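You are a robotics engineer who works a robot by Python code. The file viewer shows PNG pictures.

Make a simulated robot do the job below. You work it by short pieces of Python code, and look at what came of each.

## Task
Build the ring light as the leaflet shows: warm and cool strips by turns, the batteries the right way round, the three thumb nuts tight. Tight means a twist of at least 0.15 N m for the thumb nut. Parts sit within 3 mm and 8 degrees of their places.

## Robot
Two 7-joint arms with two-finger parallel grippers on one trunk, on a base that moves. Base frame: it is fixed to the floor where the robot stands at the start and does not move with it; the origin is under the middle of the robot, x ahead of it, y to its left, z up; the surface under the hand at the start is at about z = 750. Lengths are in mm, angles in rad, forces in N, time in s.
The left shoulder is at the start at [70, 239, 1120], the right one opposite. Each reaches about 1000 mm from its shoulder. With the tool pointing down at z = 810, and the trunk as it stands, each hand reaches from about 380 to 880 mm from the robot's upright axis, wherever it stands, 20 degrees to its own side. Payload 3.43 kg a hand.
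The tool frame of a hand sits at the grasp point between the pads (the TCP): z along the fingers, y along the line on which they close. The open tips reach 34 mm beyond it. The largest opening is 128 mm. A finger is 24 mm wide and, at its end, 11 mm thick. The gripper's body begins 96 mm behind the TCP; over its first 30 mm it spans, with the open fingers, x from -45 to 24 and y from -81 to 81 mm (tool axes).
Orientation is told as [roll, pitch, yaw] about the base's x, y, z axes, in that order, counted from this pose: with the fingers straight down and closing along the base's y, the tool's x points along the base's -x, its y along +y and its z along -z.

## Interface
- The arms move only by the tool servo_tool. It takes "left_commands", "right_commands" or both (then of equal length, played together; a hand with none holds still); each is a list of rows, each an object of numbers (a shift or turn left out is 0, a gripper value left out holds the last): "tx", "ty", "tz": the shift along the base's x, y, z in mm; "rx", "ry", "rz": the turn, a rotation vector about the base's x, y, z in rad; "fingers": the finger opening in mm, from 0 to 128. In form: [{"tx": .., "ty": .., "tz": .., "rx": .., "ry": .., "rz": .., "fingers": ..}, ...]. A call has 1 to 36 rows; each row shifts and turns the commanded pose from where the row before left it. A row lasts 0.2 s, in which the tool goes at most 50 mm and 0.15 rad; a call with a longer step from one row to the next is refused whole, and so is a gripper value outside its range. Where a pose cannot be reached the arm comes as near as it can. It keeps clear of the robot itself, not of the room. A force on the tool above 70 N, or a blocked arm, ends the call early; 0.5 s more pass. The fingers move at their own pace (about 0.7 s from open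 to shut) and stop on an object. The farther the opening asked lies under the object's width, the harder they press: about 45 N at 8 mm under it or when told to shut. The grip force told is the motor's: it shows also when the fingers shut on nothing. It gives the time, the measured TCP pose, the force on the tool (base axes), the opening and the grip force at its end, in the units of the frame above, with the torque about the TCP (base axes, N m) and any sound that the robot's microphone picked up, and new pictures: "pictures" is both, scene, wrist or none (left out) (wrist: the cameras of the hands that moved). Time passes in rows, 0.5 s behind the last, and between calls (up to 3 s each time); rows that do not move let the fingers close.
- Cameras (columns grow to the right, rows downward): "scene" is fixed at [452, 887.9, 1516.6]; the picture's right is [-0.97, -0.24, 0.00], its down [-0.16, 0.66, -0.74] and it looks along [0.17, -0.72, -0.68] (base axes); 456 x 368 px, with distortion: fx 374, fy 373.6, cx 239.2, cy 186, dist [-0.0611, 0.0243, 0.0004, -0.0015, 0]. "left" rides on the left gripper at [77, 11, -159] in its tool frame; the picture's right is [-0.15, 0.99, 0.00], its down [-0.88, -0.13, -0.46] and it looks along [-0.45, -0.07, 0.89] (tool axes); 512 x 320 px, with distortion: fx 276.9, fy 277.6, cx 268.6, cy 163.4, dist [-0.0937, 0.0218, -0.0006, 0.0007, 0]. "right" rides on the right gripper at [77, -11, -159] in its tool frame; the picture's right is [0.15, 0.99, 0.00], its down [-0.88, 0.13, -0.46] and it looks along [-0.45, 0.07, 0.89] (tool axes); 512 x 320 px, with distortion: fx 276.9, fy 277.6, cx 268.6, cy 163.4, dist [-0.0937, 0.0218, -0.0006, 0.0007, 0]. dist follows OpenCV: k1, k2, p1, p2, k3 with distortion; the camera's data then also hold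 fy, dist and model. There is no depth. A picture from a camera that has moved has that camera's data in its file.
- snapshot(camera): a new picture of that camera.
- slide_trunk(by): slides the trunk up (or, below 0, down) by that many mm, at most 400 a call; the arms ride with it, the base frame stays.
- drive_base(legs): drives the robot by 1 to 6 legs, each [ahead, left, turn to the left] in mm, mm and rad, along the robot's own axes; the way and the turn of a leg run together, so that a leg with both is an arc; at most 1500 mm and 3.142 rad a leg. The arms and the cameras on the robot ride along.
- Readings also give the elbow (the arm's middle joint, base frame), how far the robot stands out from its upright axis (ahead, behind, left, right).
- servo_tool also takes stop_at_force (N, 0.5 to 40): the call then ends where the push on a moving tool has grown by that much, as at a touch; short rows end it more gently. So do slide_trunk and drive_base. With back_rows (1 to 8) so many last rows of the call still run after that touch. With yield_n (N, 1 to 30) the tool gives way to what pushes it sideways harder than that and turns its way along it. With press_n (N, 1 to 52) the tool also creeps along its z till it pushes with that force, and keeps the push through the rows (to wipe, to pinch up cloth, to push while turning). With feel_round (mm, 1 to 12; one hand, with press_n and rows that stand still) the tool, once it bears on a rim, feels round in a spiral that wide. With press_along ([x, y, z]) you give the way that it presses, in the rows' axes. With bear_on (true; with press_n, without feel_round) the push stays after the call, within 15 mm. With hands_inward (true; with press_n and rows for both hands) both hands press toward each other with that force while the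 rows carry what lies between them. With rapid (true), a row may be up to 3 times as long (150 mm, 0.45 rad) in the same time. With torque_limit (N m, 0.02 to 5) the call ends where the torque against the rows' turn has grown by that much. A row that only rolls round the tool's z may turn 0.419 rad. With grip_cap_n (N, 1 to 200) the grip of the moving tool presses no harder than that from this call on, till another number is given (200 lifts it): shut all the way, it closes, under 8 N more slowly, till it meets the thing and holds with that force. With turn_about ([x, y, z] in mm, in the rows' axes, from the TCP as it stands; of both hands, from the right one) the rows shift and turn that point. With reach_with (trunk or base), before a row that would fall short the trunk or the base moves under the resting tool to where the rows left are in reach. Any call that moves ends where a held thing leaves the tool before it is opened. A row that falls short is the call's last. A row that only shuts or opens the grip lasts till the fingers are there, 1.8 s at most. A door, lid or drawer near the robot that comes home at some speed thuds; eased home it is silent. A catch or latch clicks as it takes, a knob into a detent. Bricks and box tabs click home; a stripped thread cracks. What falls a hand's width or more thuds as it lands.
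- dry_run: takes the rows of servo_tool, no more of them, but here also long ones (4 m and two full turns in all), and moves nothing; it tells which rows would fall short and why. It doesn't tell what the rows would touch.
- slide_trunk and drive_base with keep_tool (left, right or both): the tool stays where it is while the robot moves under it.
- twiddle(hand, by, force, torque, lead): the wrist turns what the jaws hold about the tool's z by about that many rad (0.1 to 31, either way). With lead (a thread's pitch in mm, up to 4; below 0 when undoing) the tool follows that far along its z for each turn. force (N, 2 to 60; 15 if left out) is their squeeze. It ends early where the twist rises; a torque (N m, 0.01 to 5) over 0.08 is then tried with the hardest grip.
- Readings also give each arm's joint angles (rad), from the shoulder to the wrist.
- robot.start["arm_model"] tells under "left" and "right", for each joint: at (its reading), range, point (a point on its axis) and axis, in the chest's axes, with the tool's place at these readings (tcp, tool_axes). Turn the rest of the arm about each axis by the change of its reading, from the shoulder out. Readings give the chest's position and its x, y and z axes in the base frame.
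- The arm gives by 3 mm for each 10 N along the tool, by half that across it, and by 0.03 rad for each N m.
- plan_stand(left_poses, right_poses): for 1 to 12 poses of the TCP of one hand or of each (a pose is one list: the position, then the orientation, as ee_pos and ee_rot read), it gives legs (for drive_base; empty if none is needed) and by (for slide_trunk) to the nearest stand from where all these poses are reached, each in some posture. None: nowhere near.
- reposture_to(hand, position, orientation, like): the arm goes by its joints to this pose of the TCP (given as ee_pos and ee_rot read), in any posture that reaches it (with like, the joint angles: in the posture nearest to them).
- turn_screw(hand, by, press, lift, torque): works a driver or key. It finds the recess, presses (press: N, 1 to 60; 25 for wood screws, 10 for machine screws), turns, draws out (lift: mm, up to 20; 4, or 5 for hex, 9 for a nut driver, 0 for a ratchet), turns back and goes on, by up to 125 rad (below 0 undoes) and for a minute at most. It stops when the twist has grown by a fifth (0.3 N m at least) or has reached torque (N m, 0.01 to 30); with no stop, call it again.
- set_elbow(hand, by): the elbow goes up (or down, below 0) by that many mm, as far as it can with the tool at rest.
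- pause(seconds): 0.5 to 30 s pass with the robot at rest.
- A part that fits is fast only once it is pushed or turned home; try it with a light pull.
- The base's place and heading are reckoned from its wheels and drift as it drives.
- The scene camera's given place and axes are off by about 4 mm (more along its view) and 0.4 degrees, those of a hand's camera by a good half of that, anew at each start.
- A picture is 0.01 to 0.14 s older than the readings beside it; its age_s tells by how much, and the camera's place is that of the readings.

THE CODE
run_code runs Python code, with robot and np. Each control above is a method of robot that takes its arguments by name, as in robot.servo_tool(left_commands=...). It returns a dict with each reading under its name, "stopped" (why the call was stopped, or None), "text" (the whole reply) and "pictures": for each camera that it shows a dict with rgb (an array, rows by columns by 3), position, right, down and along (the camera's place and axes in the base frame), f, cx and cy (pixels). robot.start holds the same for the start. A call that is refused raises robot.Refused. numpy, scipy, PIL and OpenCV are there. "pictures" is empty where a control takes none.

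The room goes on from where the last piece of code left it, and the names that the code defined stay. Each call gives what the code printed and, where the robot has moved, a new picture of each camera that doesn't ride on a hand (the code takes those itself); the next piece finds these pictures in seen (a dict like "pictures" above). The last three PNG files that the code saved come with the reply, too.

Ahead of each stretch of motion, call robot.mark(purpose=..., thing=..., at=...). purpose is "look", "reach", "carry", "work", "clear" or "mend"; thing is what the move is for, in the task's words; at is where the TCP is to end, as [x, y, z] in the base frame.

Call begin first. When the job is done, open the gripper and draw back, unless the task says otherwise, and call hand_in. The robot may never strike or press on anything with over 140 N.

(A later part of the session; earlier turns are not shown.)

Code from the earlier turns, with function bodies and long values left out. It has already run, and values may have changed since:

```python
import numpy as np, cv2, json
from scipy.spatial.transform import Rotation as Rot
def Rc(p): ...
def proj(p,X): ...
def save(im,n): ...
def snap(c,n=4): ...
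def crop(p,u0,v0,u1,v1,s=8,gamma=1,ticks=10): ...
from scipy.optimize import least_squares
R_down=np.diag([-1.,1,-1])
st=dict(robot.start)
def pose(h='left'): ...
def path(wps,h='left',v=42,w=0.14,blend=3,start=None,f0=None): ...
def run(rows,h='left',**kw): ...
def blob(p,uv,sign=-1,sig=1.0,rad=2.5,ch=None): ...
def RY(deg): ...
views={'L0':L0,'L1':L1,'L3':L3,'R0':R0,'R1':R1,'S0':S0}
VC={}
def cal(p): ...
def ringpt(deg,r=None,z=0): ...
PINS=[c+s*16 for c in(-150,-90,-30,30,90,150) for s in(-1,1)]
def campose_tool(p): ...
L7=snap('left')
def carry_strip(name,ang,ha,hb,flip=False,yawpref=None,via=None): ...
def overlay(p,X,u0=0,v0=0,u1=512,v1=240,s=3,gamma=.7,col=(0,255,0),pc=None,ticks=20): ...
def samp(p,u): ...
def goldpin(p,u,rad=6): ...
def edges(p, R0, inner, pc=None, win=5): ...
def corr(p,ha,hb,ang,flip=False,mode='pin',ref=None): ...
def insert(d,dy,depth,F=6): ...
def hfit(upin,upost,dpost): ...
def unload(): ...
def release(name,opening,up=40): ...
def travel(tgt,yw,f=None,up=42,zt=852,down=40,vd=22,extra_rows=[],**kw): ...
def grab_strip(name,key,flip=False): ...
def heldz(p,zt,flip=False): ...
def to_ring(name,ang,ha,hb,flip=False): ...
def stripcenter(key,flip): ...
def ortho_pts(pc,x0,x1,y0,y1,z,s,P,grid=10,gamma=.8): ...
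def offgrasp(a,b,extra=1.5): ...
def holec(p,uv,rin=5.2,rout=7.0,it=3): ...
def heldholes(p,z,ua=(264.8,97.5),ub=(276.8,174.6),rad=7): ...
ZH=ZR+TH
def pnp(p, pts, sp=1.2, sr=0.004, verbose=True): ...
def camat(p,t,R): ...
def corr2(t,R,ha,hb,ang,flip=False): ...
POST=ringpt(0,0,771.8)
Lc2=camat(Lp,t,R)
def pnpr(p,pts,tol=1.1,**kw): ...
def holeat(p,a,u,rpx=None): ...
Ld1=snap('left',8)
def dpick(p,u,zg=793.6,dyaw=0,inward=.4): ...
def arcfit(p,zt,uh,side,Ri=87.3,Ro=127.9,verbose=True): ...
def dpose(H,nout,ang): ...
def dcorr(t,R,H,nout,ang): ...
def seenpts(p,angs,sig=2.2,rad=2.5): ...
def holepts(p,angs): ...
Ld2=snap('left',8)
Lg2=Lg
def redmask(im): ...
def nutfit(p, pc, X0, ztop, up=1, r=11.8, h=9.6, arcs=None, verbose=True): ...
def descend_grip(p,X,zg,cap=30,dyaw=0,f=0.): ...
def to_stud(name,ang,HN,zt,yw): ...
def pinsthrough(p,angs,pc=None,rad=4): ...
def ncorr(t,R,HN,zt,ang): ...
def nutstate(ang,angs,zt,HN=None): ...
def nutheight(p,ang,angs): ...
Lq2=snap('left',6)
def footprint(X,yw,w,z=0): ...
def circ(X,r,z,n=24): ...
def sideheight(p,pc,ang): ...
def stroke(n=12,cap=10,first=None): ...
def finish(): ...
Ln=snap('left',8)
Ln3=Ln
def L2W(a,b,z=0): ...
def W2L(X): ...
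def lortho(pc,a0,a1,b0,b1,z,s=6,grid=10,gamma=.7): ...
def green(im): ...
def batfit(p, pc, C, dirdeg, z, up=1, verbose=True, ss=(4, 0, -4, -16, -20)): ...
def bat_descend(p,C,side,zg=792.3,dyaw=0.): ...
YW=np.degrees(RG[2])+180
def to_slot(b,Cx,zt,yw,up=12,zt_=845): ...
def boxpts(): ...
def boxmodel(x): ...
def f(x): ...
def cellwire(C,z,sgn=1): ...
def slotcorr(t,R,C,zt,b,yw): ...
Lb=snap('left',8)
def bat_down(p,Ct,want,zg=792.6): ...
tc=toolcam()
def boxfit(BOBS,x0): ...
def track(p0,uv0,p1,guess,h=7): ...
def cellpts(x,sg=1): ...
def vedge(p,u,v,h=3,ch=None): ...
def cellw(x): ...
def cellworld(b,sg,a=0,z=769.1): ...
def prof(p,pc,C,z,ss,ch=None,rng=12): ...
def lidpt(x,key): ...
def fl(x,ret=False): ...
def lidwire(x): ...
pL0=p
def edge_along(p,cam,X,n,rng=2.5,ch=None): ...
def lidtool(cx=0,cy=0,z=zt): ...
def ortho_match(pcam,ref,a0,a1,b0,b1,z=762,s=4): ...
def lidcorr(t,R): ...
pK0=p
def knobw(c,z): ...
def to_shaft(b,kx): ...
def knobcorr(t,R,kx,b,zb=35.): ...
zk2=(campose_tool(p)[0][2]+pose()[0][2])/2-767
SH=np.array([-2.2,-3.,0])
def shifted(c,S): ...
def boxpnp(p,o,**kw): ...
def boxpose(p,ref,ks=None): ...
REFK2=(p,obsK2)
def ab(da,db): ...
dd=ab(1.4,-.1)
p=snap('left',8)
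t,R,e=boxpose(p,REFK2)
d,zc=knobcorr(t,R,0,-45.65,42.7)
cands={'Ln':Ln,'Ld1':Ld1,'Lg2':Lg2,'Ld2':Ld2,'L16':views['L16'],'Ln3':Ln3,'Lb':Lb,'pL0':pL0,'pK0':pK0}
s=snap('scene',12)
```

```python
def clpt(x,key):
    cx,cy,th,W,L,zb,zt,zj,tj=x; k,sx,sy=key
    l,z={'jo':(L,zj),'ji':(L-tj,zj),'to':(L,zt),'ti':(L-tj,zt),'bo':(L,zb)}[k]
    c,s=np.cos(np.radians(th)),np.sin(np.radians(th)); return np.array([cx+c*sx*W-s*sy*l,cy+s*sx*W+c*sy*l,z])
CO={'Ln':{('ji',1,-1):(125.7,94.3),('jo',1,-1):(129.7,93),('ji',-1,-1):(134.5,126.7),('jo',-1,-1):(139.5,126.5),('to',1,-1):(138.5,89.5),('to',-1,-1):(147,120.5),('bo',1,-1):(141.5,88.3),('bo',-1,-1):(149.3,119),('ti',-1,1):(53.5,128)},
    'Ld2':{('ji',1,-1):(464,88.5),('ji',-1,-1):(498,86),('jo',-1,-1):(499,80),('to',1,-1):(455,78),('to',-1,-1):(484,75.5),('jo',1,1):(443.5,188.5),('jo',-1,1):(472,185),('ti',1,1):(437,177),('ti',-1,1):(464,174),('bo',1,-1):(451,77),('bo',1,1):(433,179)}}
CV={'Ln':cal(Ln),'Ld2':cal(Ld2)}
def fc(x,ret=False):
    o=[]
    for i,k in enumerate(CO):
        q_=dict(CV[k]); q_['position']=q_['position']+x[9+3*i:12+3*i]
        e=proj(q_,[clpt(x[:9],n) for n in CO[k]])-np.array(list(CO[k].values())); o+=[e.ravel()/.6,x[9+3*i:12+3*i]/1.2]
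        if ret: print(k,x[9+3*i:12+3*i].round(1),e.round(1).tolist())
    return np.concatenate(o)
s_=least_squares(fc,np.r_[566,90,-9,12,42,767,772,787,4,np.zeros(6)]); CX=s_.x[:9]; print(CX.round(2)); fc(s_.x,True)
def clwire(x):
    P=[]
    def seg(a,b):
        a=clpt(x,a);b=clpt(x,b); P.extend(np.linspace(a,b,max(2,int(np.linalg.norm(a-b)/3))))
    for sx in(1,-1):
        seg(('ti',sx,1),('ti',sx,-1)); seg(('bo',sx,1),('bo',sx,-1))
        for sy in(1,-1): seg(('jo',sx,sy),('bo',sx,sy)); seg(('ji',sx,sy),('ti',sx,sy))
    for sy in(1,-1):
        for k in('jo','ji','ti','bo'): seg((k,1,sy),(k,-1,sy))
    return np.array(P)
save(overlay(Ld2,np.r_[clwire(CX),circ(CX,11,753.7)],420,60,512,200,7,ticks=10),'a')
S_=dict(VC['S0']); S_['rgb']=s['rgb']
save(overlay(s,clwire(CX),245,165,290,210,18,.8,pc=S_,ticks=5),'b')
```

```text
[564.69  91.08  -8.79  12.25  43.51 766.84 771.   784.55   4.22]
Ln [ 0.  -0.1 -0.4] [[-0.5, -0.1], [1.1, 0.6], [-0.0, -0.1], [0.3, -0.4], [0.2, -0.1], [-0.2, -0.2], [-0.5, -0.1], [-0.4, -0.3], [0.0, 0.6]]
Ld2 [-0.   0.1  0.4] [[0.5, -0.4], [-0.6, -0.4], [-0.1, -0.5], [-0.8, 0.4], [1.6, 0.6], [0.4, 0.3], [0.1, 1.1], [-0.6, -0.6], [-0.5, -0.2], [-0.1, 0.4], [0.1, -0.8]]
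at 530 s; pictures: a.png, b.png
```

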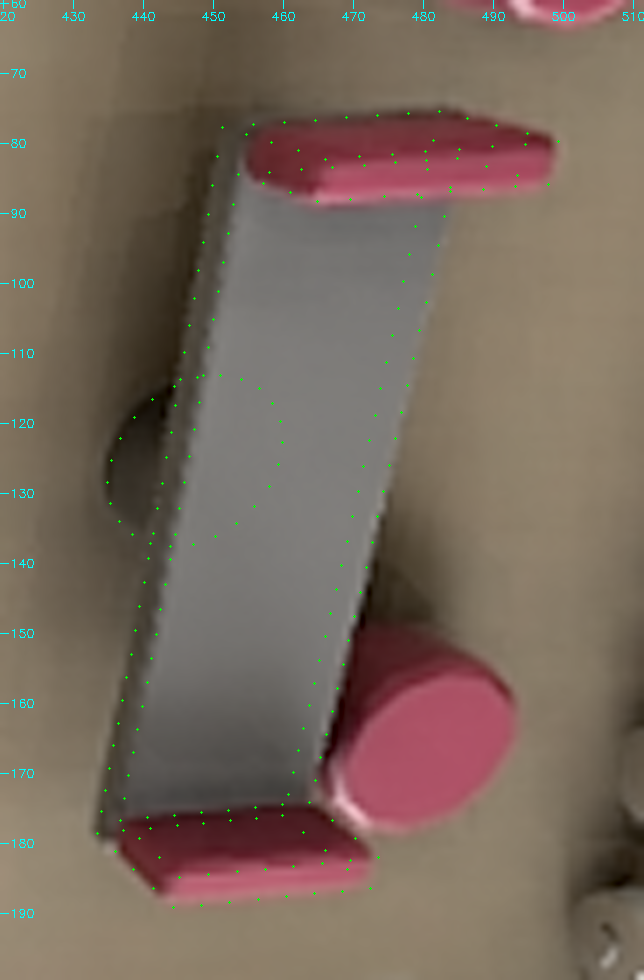

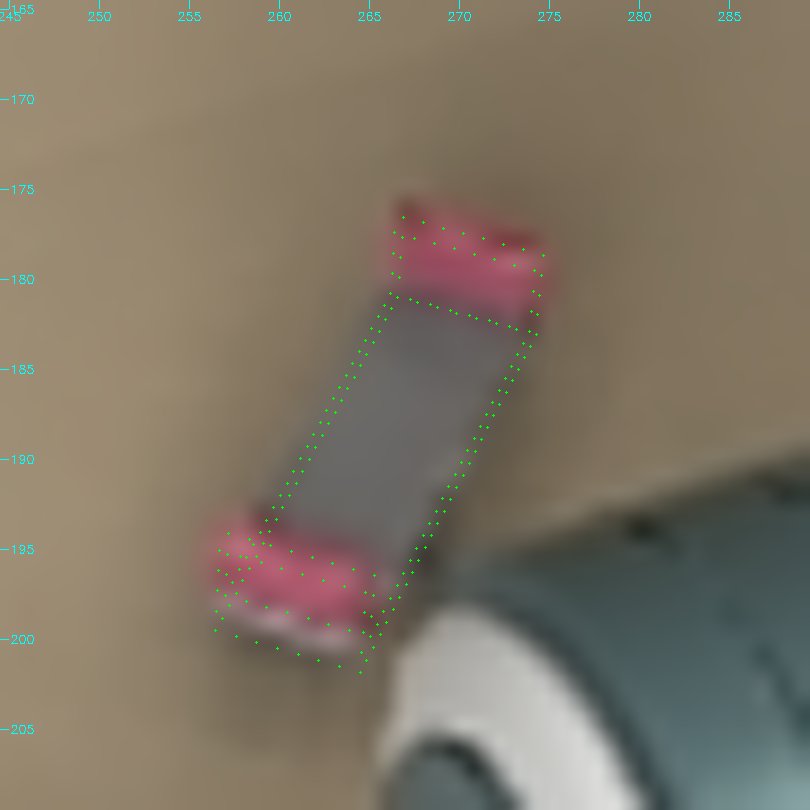

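```python
robot.mark(purpose='reach',thing='phone clamp',at=[564.7,91.1,795.5])
P0=pose()[0]
rows=path([(P0+[0,0,20],None,None,14),(P0+[3,-4,38],None,None,22),([505,340,852],RY(15),None),([558,118,852],RY(76),None),([564.7,91.1,838],RY(81.2),None),([564.7,91.1,817],None,None,14)],blend=2)
dr=robot.dry_run(left_commands=rows); print(dr['text'][:300],len(rows))
if 'every row is in reach' in dr['text']:
    r=run(rows)
    p=snap('left',8); pc=cal(p); pC0=p
    save(overlay(p,clwire(CX),200,50,340,210,6),'a')
    s=snap('scene',12); save(crop(s,205,265,305,350,10,.7),'b')
```

```text
every row is in reach 18
t 534.8 stop None | pos [565.4, 92.3, 814.9] rot [0.007, -0.001, 1.416] F [0.1, -0.1, -0.1] M [-0.01, 0.02, 0.0] w 40.2 g 0.0
   >> left joints allow a turn about the tool's z of: [2.793, -3.142]
at 535 s; pictures: scene, a.png, b.png
```

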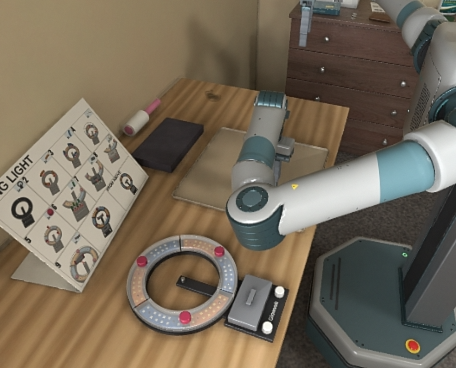

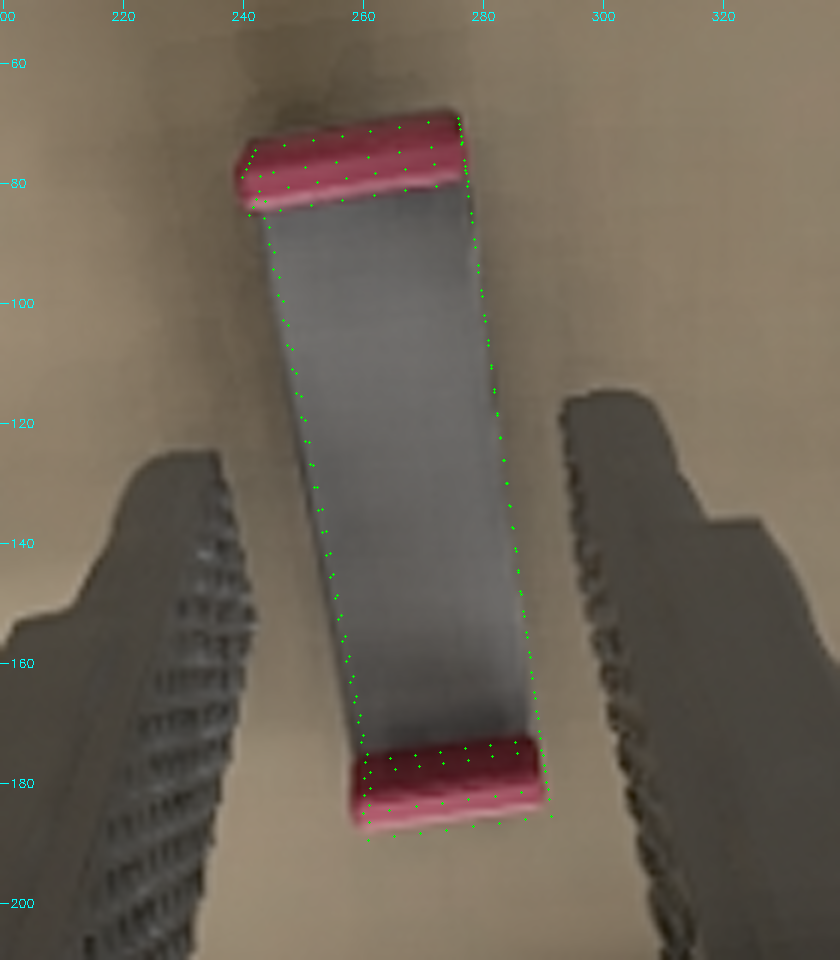

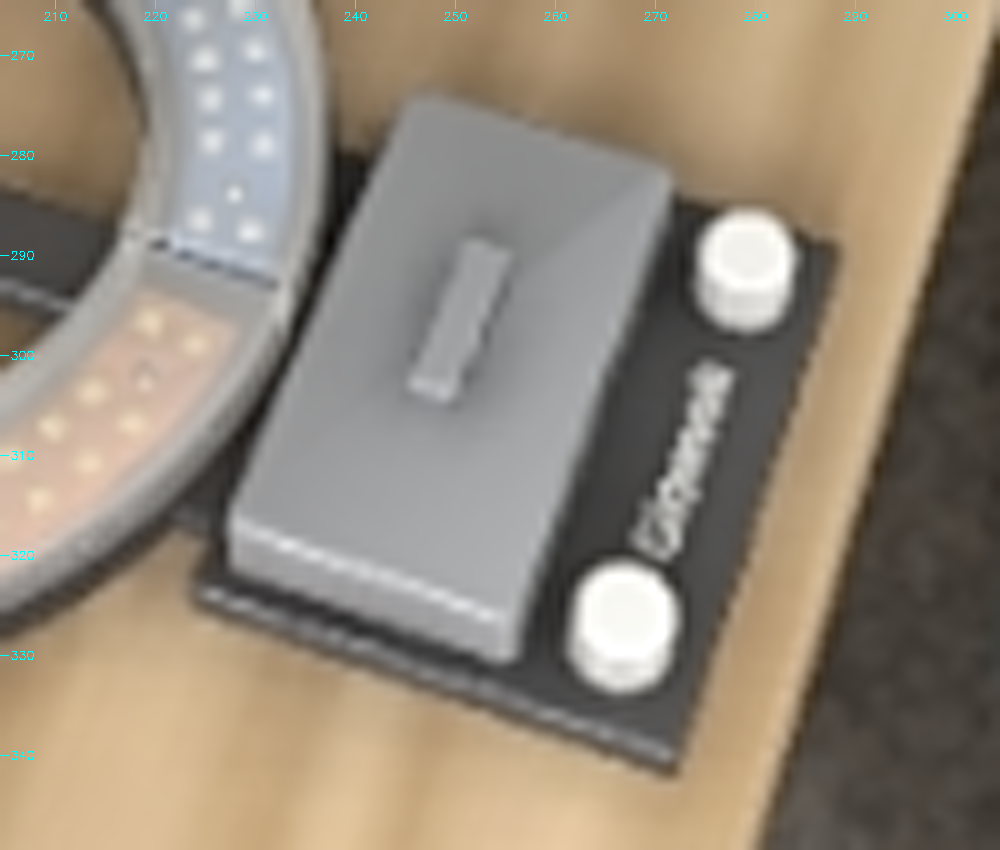

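```python
r=descend_grip(p,[565.4,90.0],795.5,cap=40)
p=snap('left',8); pC1=p; print(campose_tool(p)[0])
zg=(campose_tool(p)[0][2]+pose()[0][2])/2
if 22<st['left_grip_width']<27:
    robot.mark(purpose='carry',thing='phone clamp',at=[*(POST[:2]+SH[:2]),804])
    r=run([dict(tz=6.),dict(tz=12.),dict(tz=16.)])
p=snap('left',8); pC2=p
def cltool(cx=0,cy=0,dz=0,th=0):
    x=CX.copy(); x[:3]=[cx,cy,90+th]; x[5:8]=zg-CX[5:8]+dz; return clwire(x)
save(np.hstack([overlay(q_,cltool(),225,55,305,215,7,pc=tc,ticks=10) for q_ in(pC1,pC2)]),'a')
```

```text
pick [-0.51 -1.32] -19.5
t 537.2 stop None | pos [564.9, 91.1, 797.5] rot [0.0, -0.002, 1.418] F [-0.6, -0.1, -0.2] M [0.0, 0.0, 0.0] w 24.9 g 38.3
   >> left joints allow a turn about the tool's z of: [2.793, -3.316]
[565.61487267  90.65170475 796.67116228]
t 538.4 stop None | pos [564.7, 90.2, 831.5] rot [0.0, -0.002, 1.418] F [-0.9, 1.1, 0.1] M [0.0, 0.0, -0.01] w 24.9 g 38.3
   >> left joints allow a turn about the tool's z of: [2.793, -3.142]
at 538 s; pictures: scene, a.png
```

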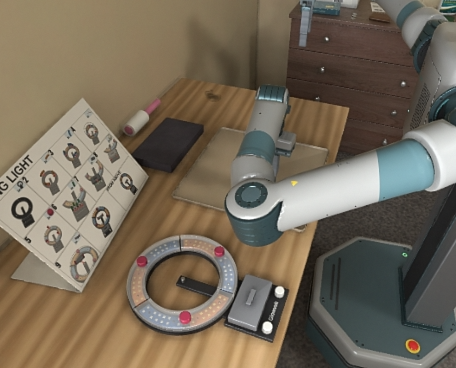

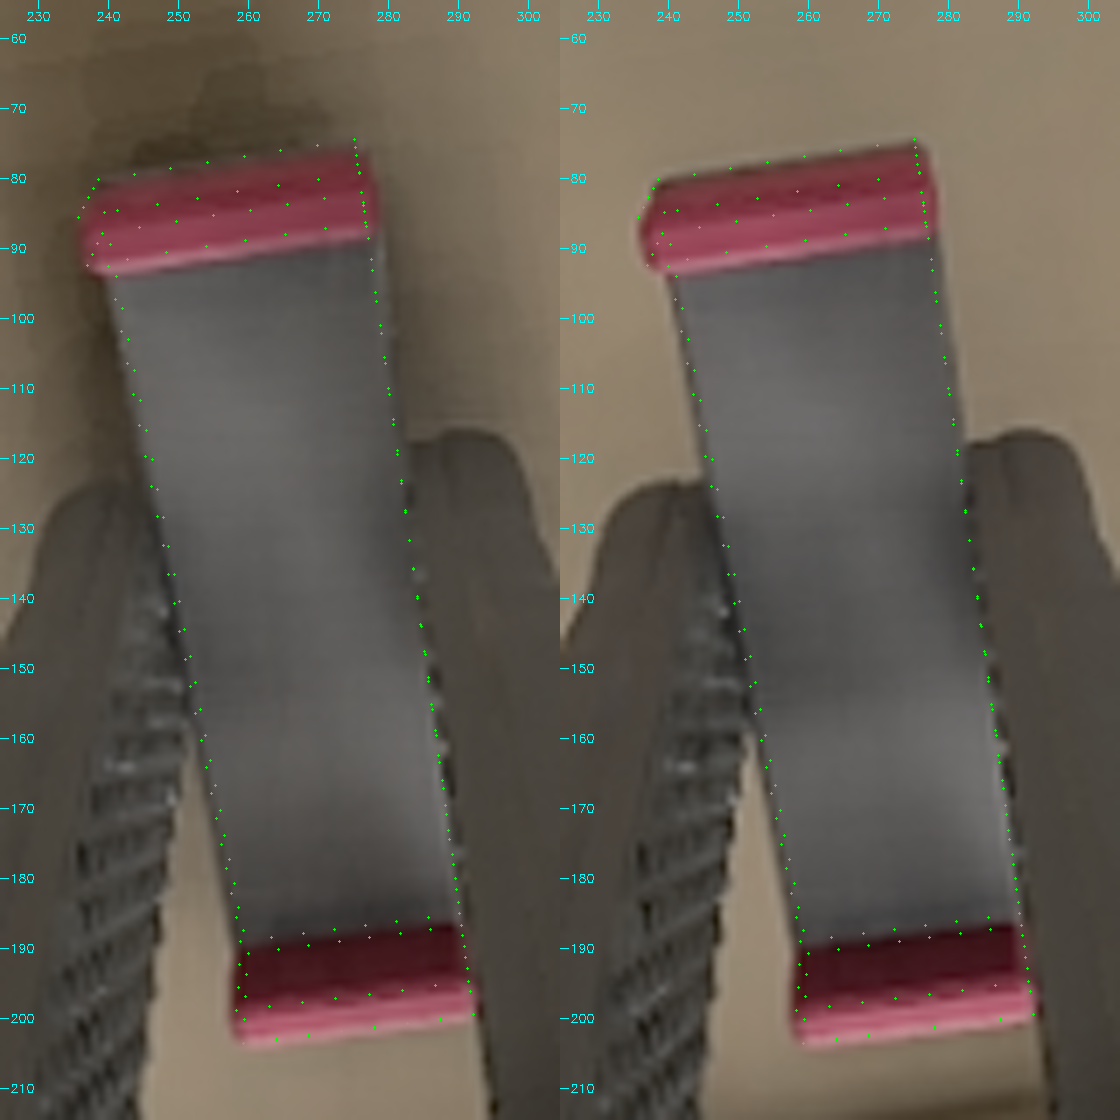

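```python
tg=np.r_[POST[:2]+SH[:2]+ab(0,-.55),820.]
P0=pose()[0]
rows=path([(P0+[8,28,14],None,None),([tg[0]-25,tg[1]-70,850],RY(YW-90),None),([tg[0]-1,tg[1]-4,840],None,None),(tg,None,None,14)],blend=2)
r=run(rows)
p=snap('left',8); pc=cal(p); pC3=p
print(np.round(PINS,1) if not isinstance(PINS,dict) else PINS)
Pn=[v+SH for v in (PINS.values() if isinstance(PINS,dict) else PINS)]
save(overlay(p,Pn+[POST+SH],90,0,440,240,4),'a')
```

```text
t 541.9 stop None | pos [697.4, 434.4, 817.7] rot [0.006, 0.001, 1.449] F [-0.8, 0.4, -0.8] M [-0.02, -0.01, 0.01] w 24.9 g 38.0
   >> left joints allow a turn about the tool's z of: [1.745, -4.189]
[-166 -134 -106  -74  -46  -14   14   46   74  106  134  166]
at 542 s; pictures: scene, a.png
```

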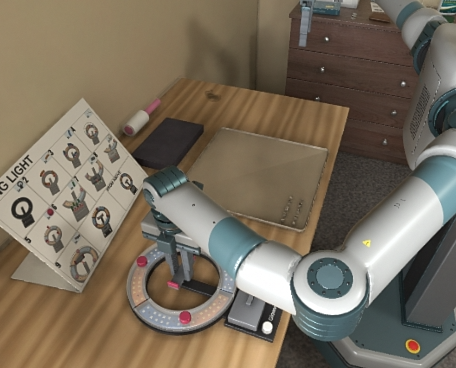

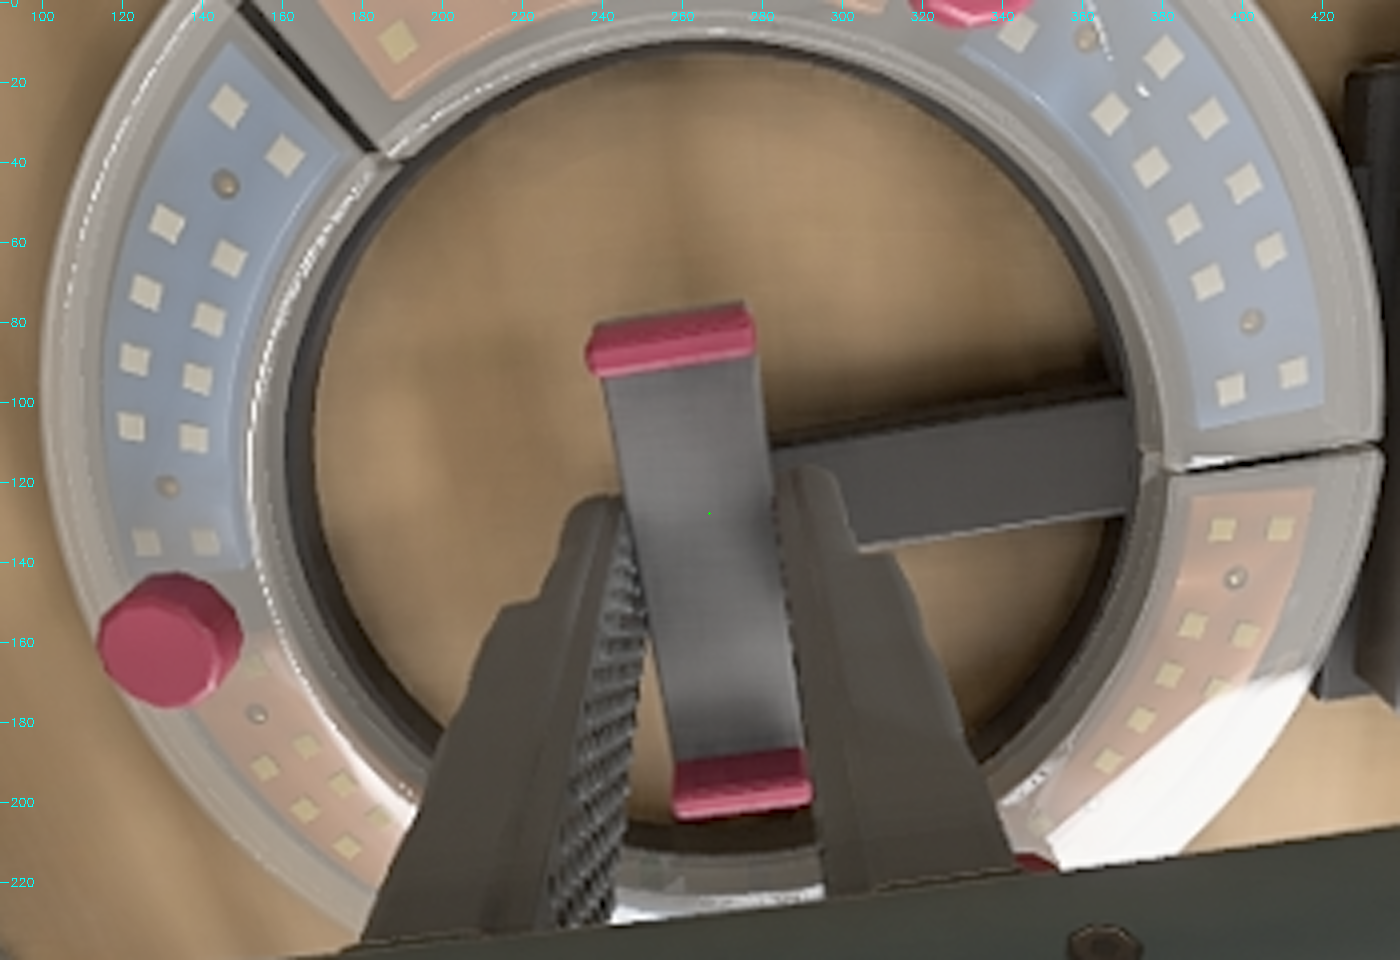

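```python
print(ZH)
g0={-46:(146.2,45.7),-14:(131.4,121.2),14:(153.7,177.8),-134:(360.8,9.3),-166:(402.3,80),166:(398.3,144)}
def ringpose(p,guess):
    pc=cal(p); pts=[]
    for a,u in guess.items():
        X=ringpt(a,z=ZH); warm=(np.floor(a/60)%2==0); rpx=2.5*277/np.linalg.norm(X-pc['position'])
        pts.append((X+SH,blob(p,np.array(u),sig=rpx*.75,rad=2.5,ch=[1,0,-.6] if warm else [-.6,0,1]),.4))
    t,R,e=pnpr(p,pts,tol=1.3,sp=2.,sr=.006); return t-SH,R,{a:b[1] for a,b in zip(guess,pts)}
def clcorr(t,R):
    c=t+R@[-.55,.15,42.5]; d=POST[:2]-c[:2]; dy=(YW-90-np.degrees(Rot.from_matrix(R@R_down).as_euler('xyz')[2])+180)%360-180
    print('socket off (a,b)',W2L(c).round(2),'foot z',c[2].round(1),'yaw corr',round(dy,2),'tilt',R[:2,2].round(4)); return d,dy,c[2]
t,R,g1=ringpose(p,g0); d,dy,zc=clcorr(t,R); print(d,{a:u.round(1).tolist() for a,u in g1.items()}); REFC=(p,g1)
pcx=camat(p,t,R)
save(lortho(pcx,-135,135,-135,135,762,s=4,grid=20),'a')
for a_ in(-40,-60,-80): print(a_,edge_along(p,pcx,L2W(a_,12,762),np.r_[ab(0,1),0],4),edge_along(p,pcx,L2W(a_,-12,762),np.r_[ab(0,1),0],3))
```

```text
769.5
pnp [-0.67 -4.   -1.43] [-0.0015 -0.0037 -0.004 ] res [[-0.2, -0.2], [0.3, -0.3], [-0.1, 0.4], [0.1, -0.1], [-0.2, 0.4], [0.0, -0.3]]
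socket off (a,b) [ 0.23 -1.82] foot z 775.1 yaw corr -0.01 tilt [-0.0013  0.0025]
[0.02972004 1.81409496] {-46: [146.1, 45.7], -14: [131.5, 121.3], 14: [153.4, 177.5], -134: [361.3, 9.2], -166: [402.5, 79.9], 166: [398.7, 144.8]}
-40 -1.7 -0.2
-60 -1.95 -0.7
-80 -0.6 -1.0
at 542 s; pictures: a.png
```

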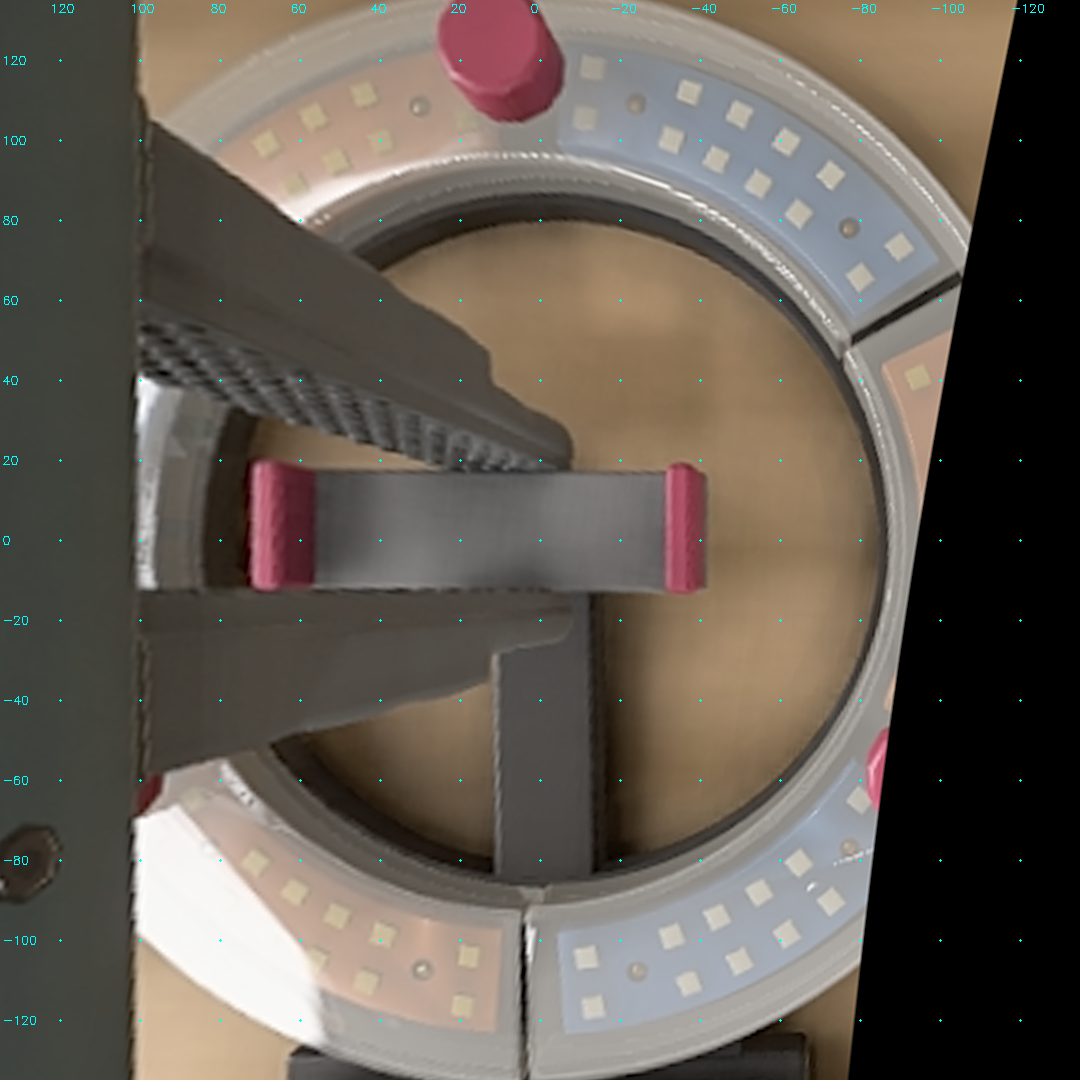

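```python
dd=ab(-.2,2.0)
r=run([dict(tx=dd[0],ty=dd[1],tz=-.7),dict(tz=-.8)]+[dict(tz=-2.4)]*6,stop_at_force=7)
def ringagain(p):
    q,g=REFC; return ringpose(p,{a:u+proj(cal(p),ringpt(a,z=ZH)+SH)-proj(cal(q),ringpt(a,z=ZH)+SH) for a,u in g.items() if a!=-134})
p=snap('left',8); t,R,_=ringagain(p); d,dy,zc=clcorr(t,R)
save(overlay(p,cltool(-.55,.15),215,55,345,215,6,pc=tc,ticks=10),'a')
```

```text
t 543.7 stop stopped in row 7 (left hand): the force on the tool changed by as much as was asked; the commanded pose now lies on the row's line, as far along as the tool got | pos [696.5, 436.8, 813.4] rot [0.007, 0.001, 1.449] F [-0.1, 0.0, 0.5] M [-0.01, -0.03, 0.05] w 24.9 g 37.9
   >> left joints allow a turn about the tool's z of: [1.745, -4.189]
   >> stopped in row 7 (left hand): the force on the tool changed by as much as was asked; the commanded pose now lies on the row's line, as far along as the tool got
pnp [ 0.42 -2.74 -0.25] [-0.0007 -0.0023 -0.0034] res [[-0.3, -0.3], [0.2, -0.2], [0.2, 0.4], [-0.2, 0.3], [0.1, -0.1]]
socket off (a,b) [-0.21  0.6 ] foot z 770.9 yaw corr -0.06 tilt [-0.0049  0.0027]
at 544 s; pictures: scene, a.png
```

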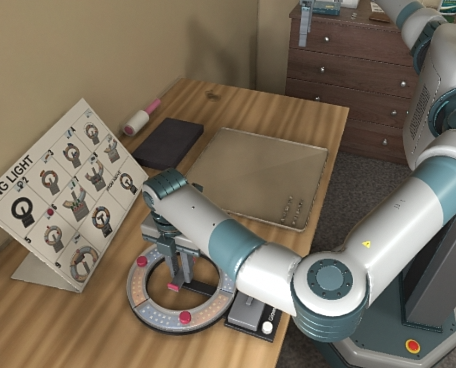

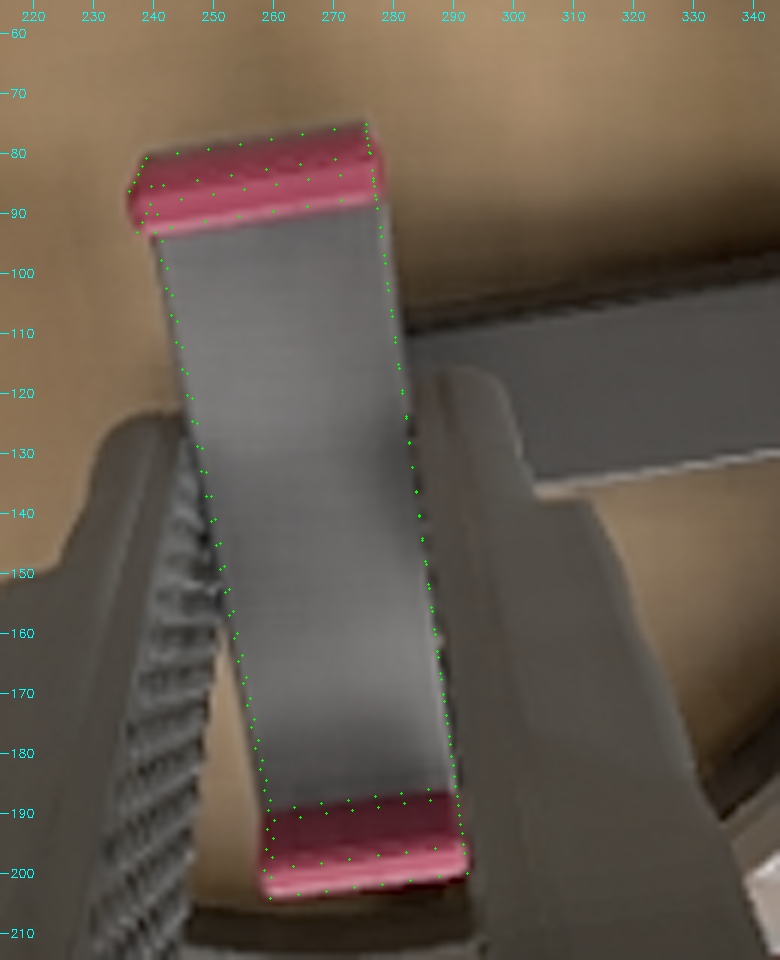

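```python
pcx=camat(p,t,R)
tq2,Rq2,e=pnpr(Lq2,pinsthrough(Lq2,PINS),tol=1.2); PQ2=camat(Lq2,tq2,Rq2); print(np.round(Lq2['position']))
tq3,Rq3,e=pnpr(Lc2,[(a,b,c) for a,b,c in pinsthrough(Lc2,PINS)],tol=1.2); PQ3=camat(Lc2,tq3,Rq3); print(np.round(Lc2['position']))
ims=[lortho(c,-70,25,-25,25,762,s=9,grid=10,gamma=.55) for c in(pcx,PQ2,cal(L7))]
save(np.hstack(ims),'a')
```

```text
drop [ 98.5 225.8] 3.9
 drop [266.5 155.3] 3.3
 drop [ 42.8 187.9] 1.4
pnp [-0.47 -0.66 -0.44] [-0.0041 -0.0053  0.0036] res [[-0.4, -0.4], [0.3, 0.1], [0.1, 0.2], [-0.3, -0.6], [-0.2, 0.5], [0.6, 0.3]]
[689. 297. 975.]
 drop [241.2 216.1] 3.2
 drop [267.9 172.8] 1.3
 drop [255.6  99.8] 1.2
pnp [ 2.66 -0.84  0.69] [ 0.003   0.0001 -0.0034] res [[-0.5, 0.2], [0.3, -0.5], [0.1, -0.0], [-0.1, 0.3]]
[618. 319. 970.]
at 544 s; pictures: a.png
```

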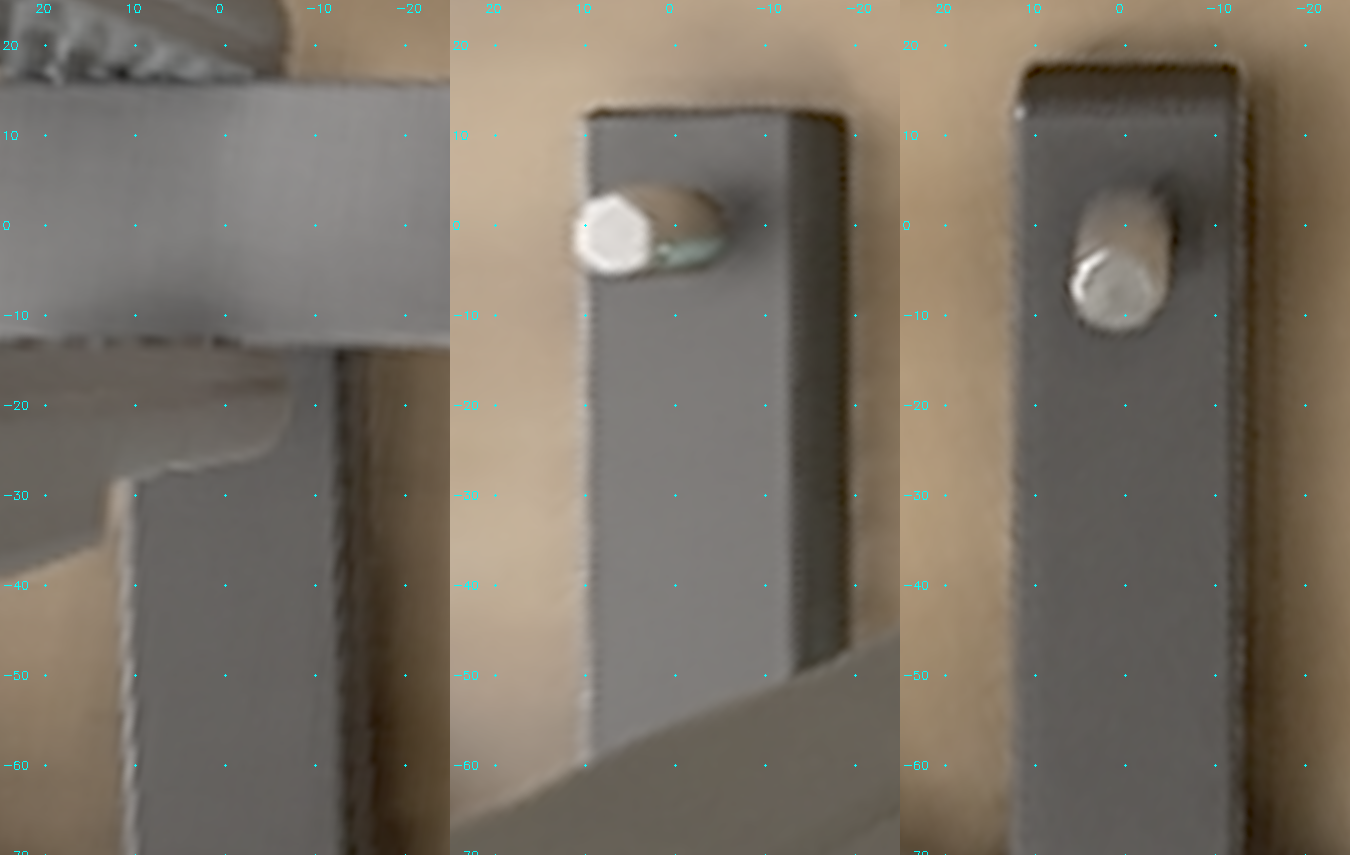

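```python
robot.mark(purpose='work',thing='phone clamp',at=[696.5,436.5,804])
r=run([dict()]*10,press_n=12,feel_round=2.5)
p=snap('left',8); t,R,_=ringagain(p); d,dy,zc=clcorr(t,R)
save(overlay(p,cltool(-.55,.15),215,55,345,215,6,pc=tc,ticks=10),'a')
```

```text
t 560.9 stop None | pos [695.5, 436.9, 804.0] rot [0.0, -0.002, 1.433] F [-2.1, -5.5, 7.6] M [-0.23, 0.09, -0.01] w 24.9 g 38.7
   >> left joints allow a turn about the tool's z of: [1.745, -4.189]
   >> the left tool went since the first touch: [-0.2, 0.2, -5.0]
   >> heard: snap
pnp [-0.5  -2.96 -0.35] [-0.0015 -0.0028 -0.0017] res [[-0.3, -0.4], [0.2, -0.3], [0.3, 0.5], [-0.2, 0.3], [0.1, -0.1]]
socket off (a,b) [-0.47  0.78] foot z 762.4 yaw corr 0.78 tilt [0.0047 0.0049]
at 561 s; pictures: scene, a.png
```

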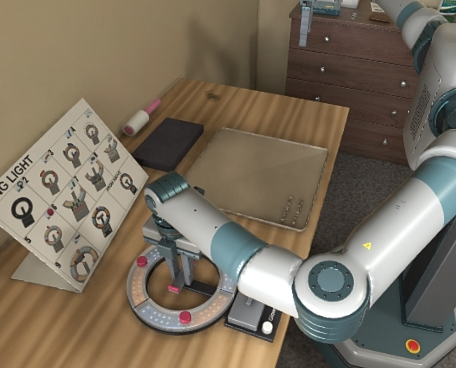

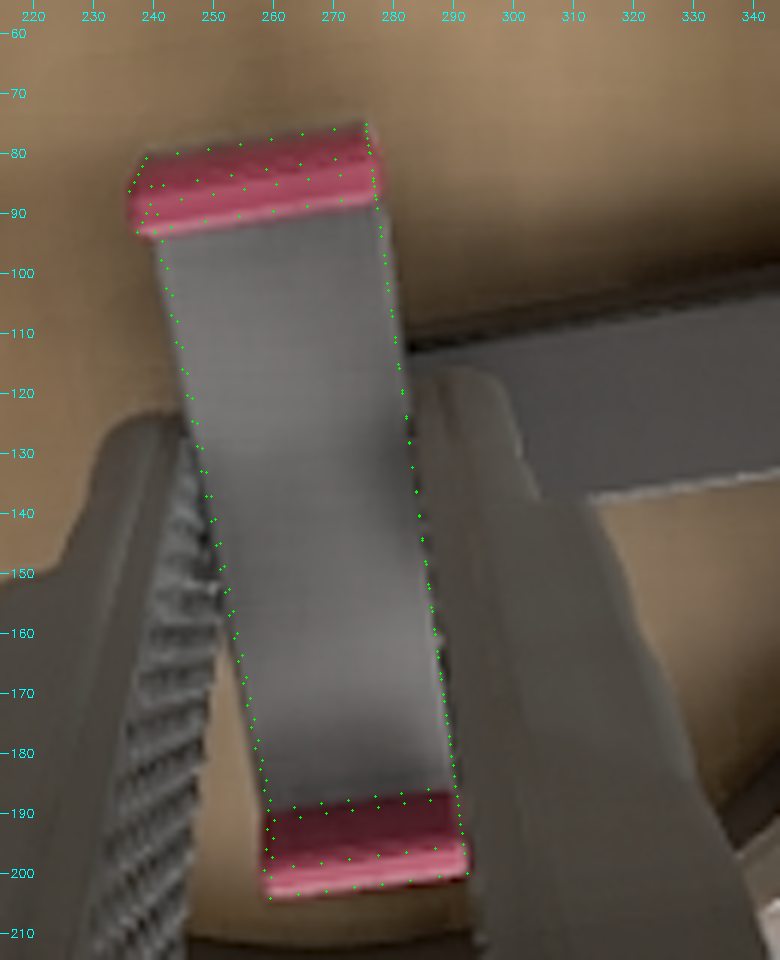

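```python
r=run([dict(ty=-.8,tx=-.3)]+[dict()]*5,press_n=18)
p=snap('left',8); t,R,_=ringagain(p); d,dy,zc=clcorr(t,R)
save(overlay(p,cltool(-.55,.15),215,55,345,215,6,pc=tc,ticks=10),'a')
```

```text
t 562.3 stop None | pos [695.9, 435.8, 802.9] rot [0.003, -0.004, 1.45] F [-3.2, -3.4, 18.4] M [-0.13, 0.22, -0.02] w 24.9 g 37.9
   >> left joints allow a turn about the tool's z of: [1.745, -4.189]
pnp [-0.09 -2.18 -0.66] [-0.001  -0.0043 -0.004 ] res [[-0.3, -0.5], [0.4, -0.3], [0.2, 0.6], [-0.1, 0.3], [-0.1, -0.1]]
socket off (a,b) [-0.57  0.28] foot z 760.7 yaw corr -0.02 tilt [0.0031 0.0068]
at 562 s; pictures: scene, a.png
```

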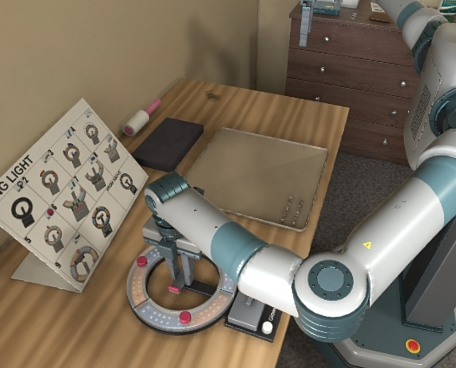

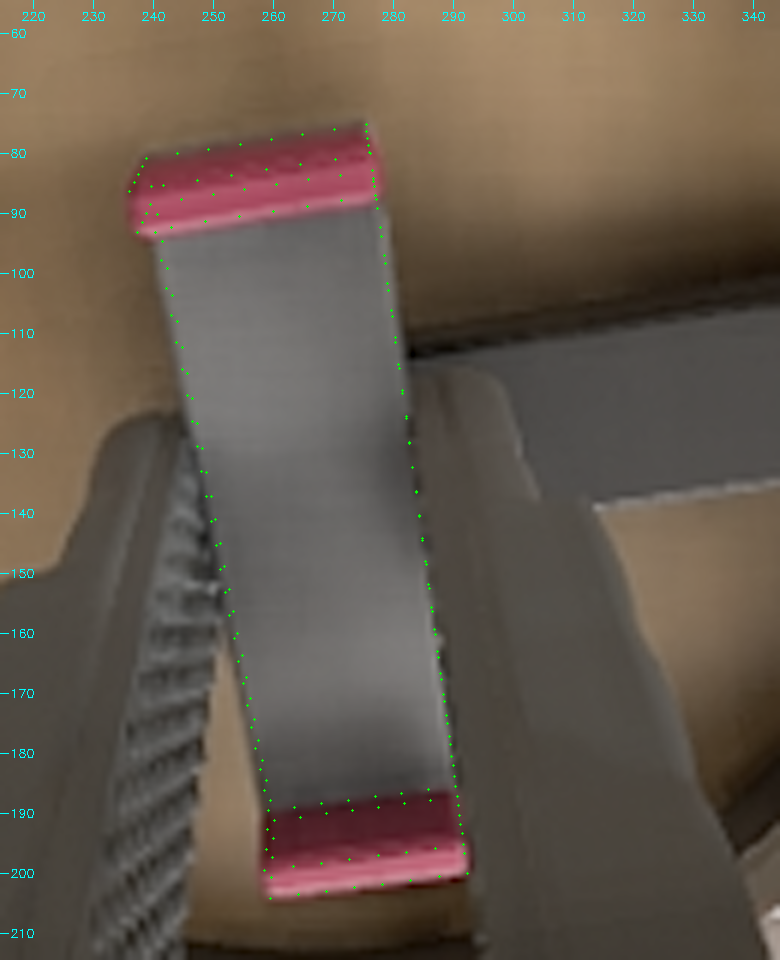

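```python
P0=pose()[0]; END=[625,440,930]
robot.mark(purpose='clear',thing='phone clamp',at=END)
u=unload(); r=run([dict(tz=u,ty=-.5,tx=-.4),dict(fingers=46.)])
p=snap('left',8); t,R,_=ringagain(p); pC5=p; PC5=camat(p,t,R)
P0=pose()[0]
rows=path([(P0+[0,0,22],None,None,14),(P0+[0,0,55],None,None,25),(P0+[-20,1,90],None,100),(END,None,128)],blend=2)
r=run(rows)
p=snap('left',12); pF=p
save(crop(p,0,0,512,250,2.8 and 3,.75,ticks=0),'a')
s=snap('scene',16); save(crop(s,110,215,310,355,6,.8,ticks=0),'b')
```

```text
t 563.2 stop None | pos [694.8, 438.3, 801.9] rot [0.003, -0.004, 1.45] F [0.0, -0.5, -0.6] M [0.01, 0.01, 0.01] w 45.6 g 0.0
   >> left joints allow a turn about the tool's z of: [1.745, -4.189]
pnp [ 0.01 -2.12 -1.  ] [-0.     -0.0042 -0.0035] res [[-0.4, -0.6], [0.4, -0.3], [0.4, 0.7], [-0.4, 0.3], [0.1, -0.0]]
t 565.2 stop None | pos [624.8, 437.8, 929.6] rot [-0.002, -0.007, 1.451] F [0.3, 0.0, -0.1] M [0.03, 0.02, 0.03] w 127.7 g 0.1
   >> left joints allow a turn about the tool's z of: [1.92, -4.014]
at 565 s; pictures: scene, a.png, b.png
```

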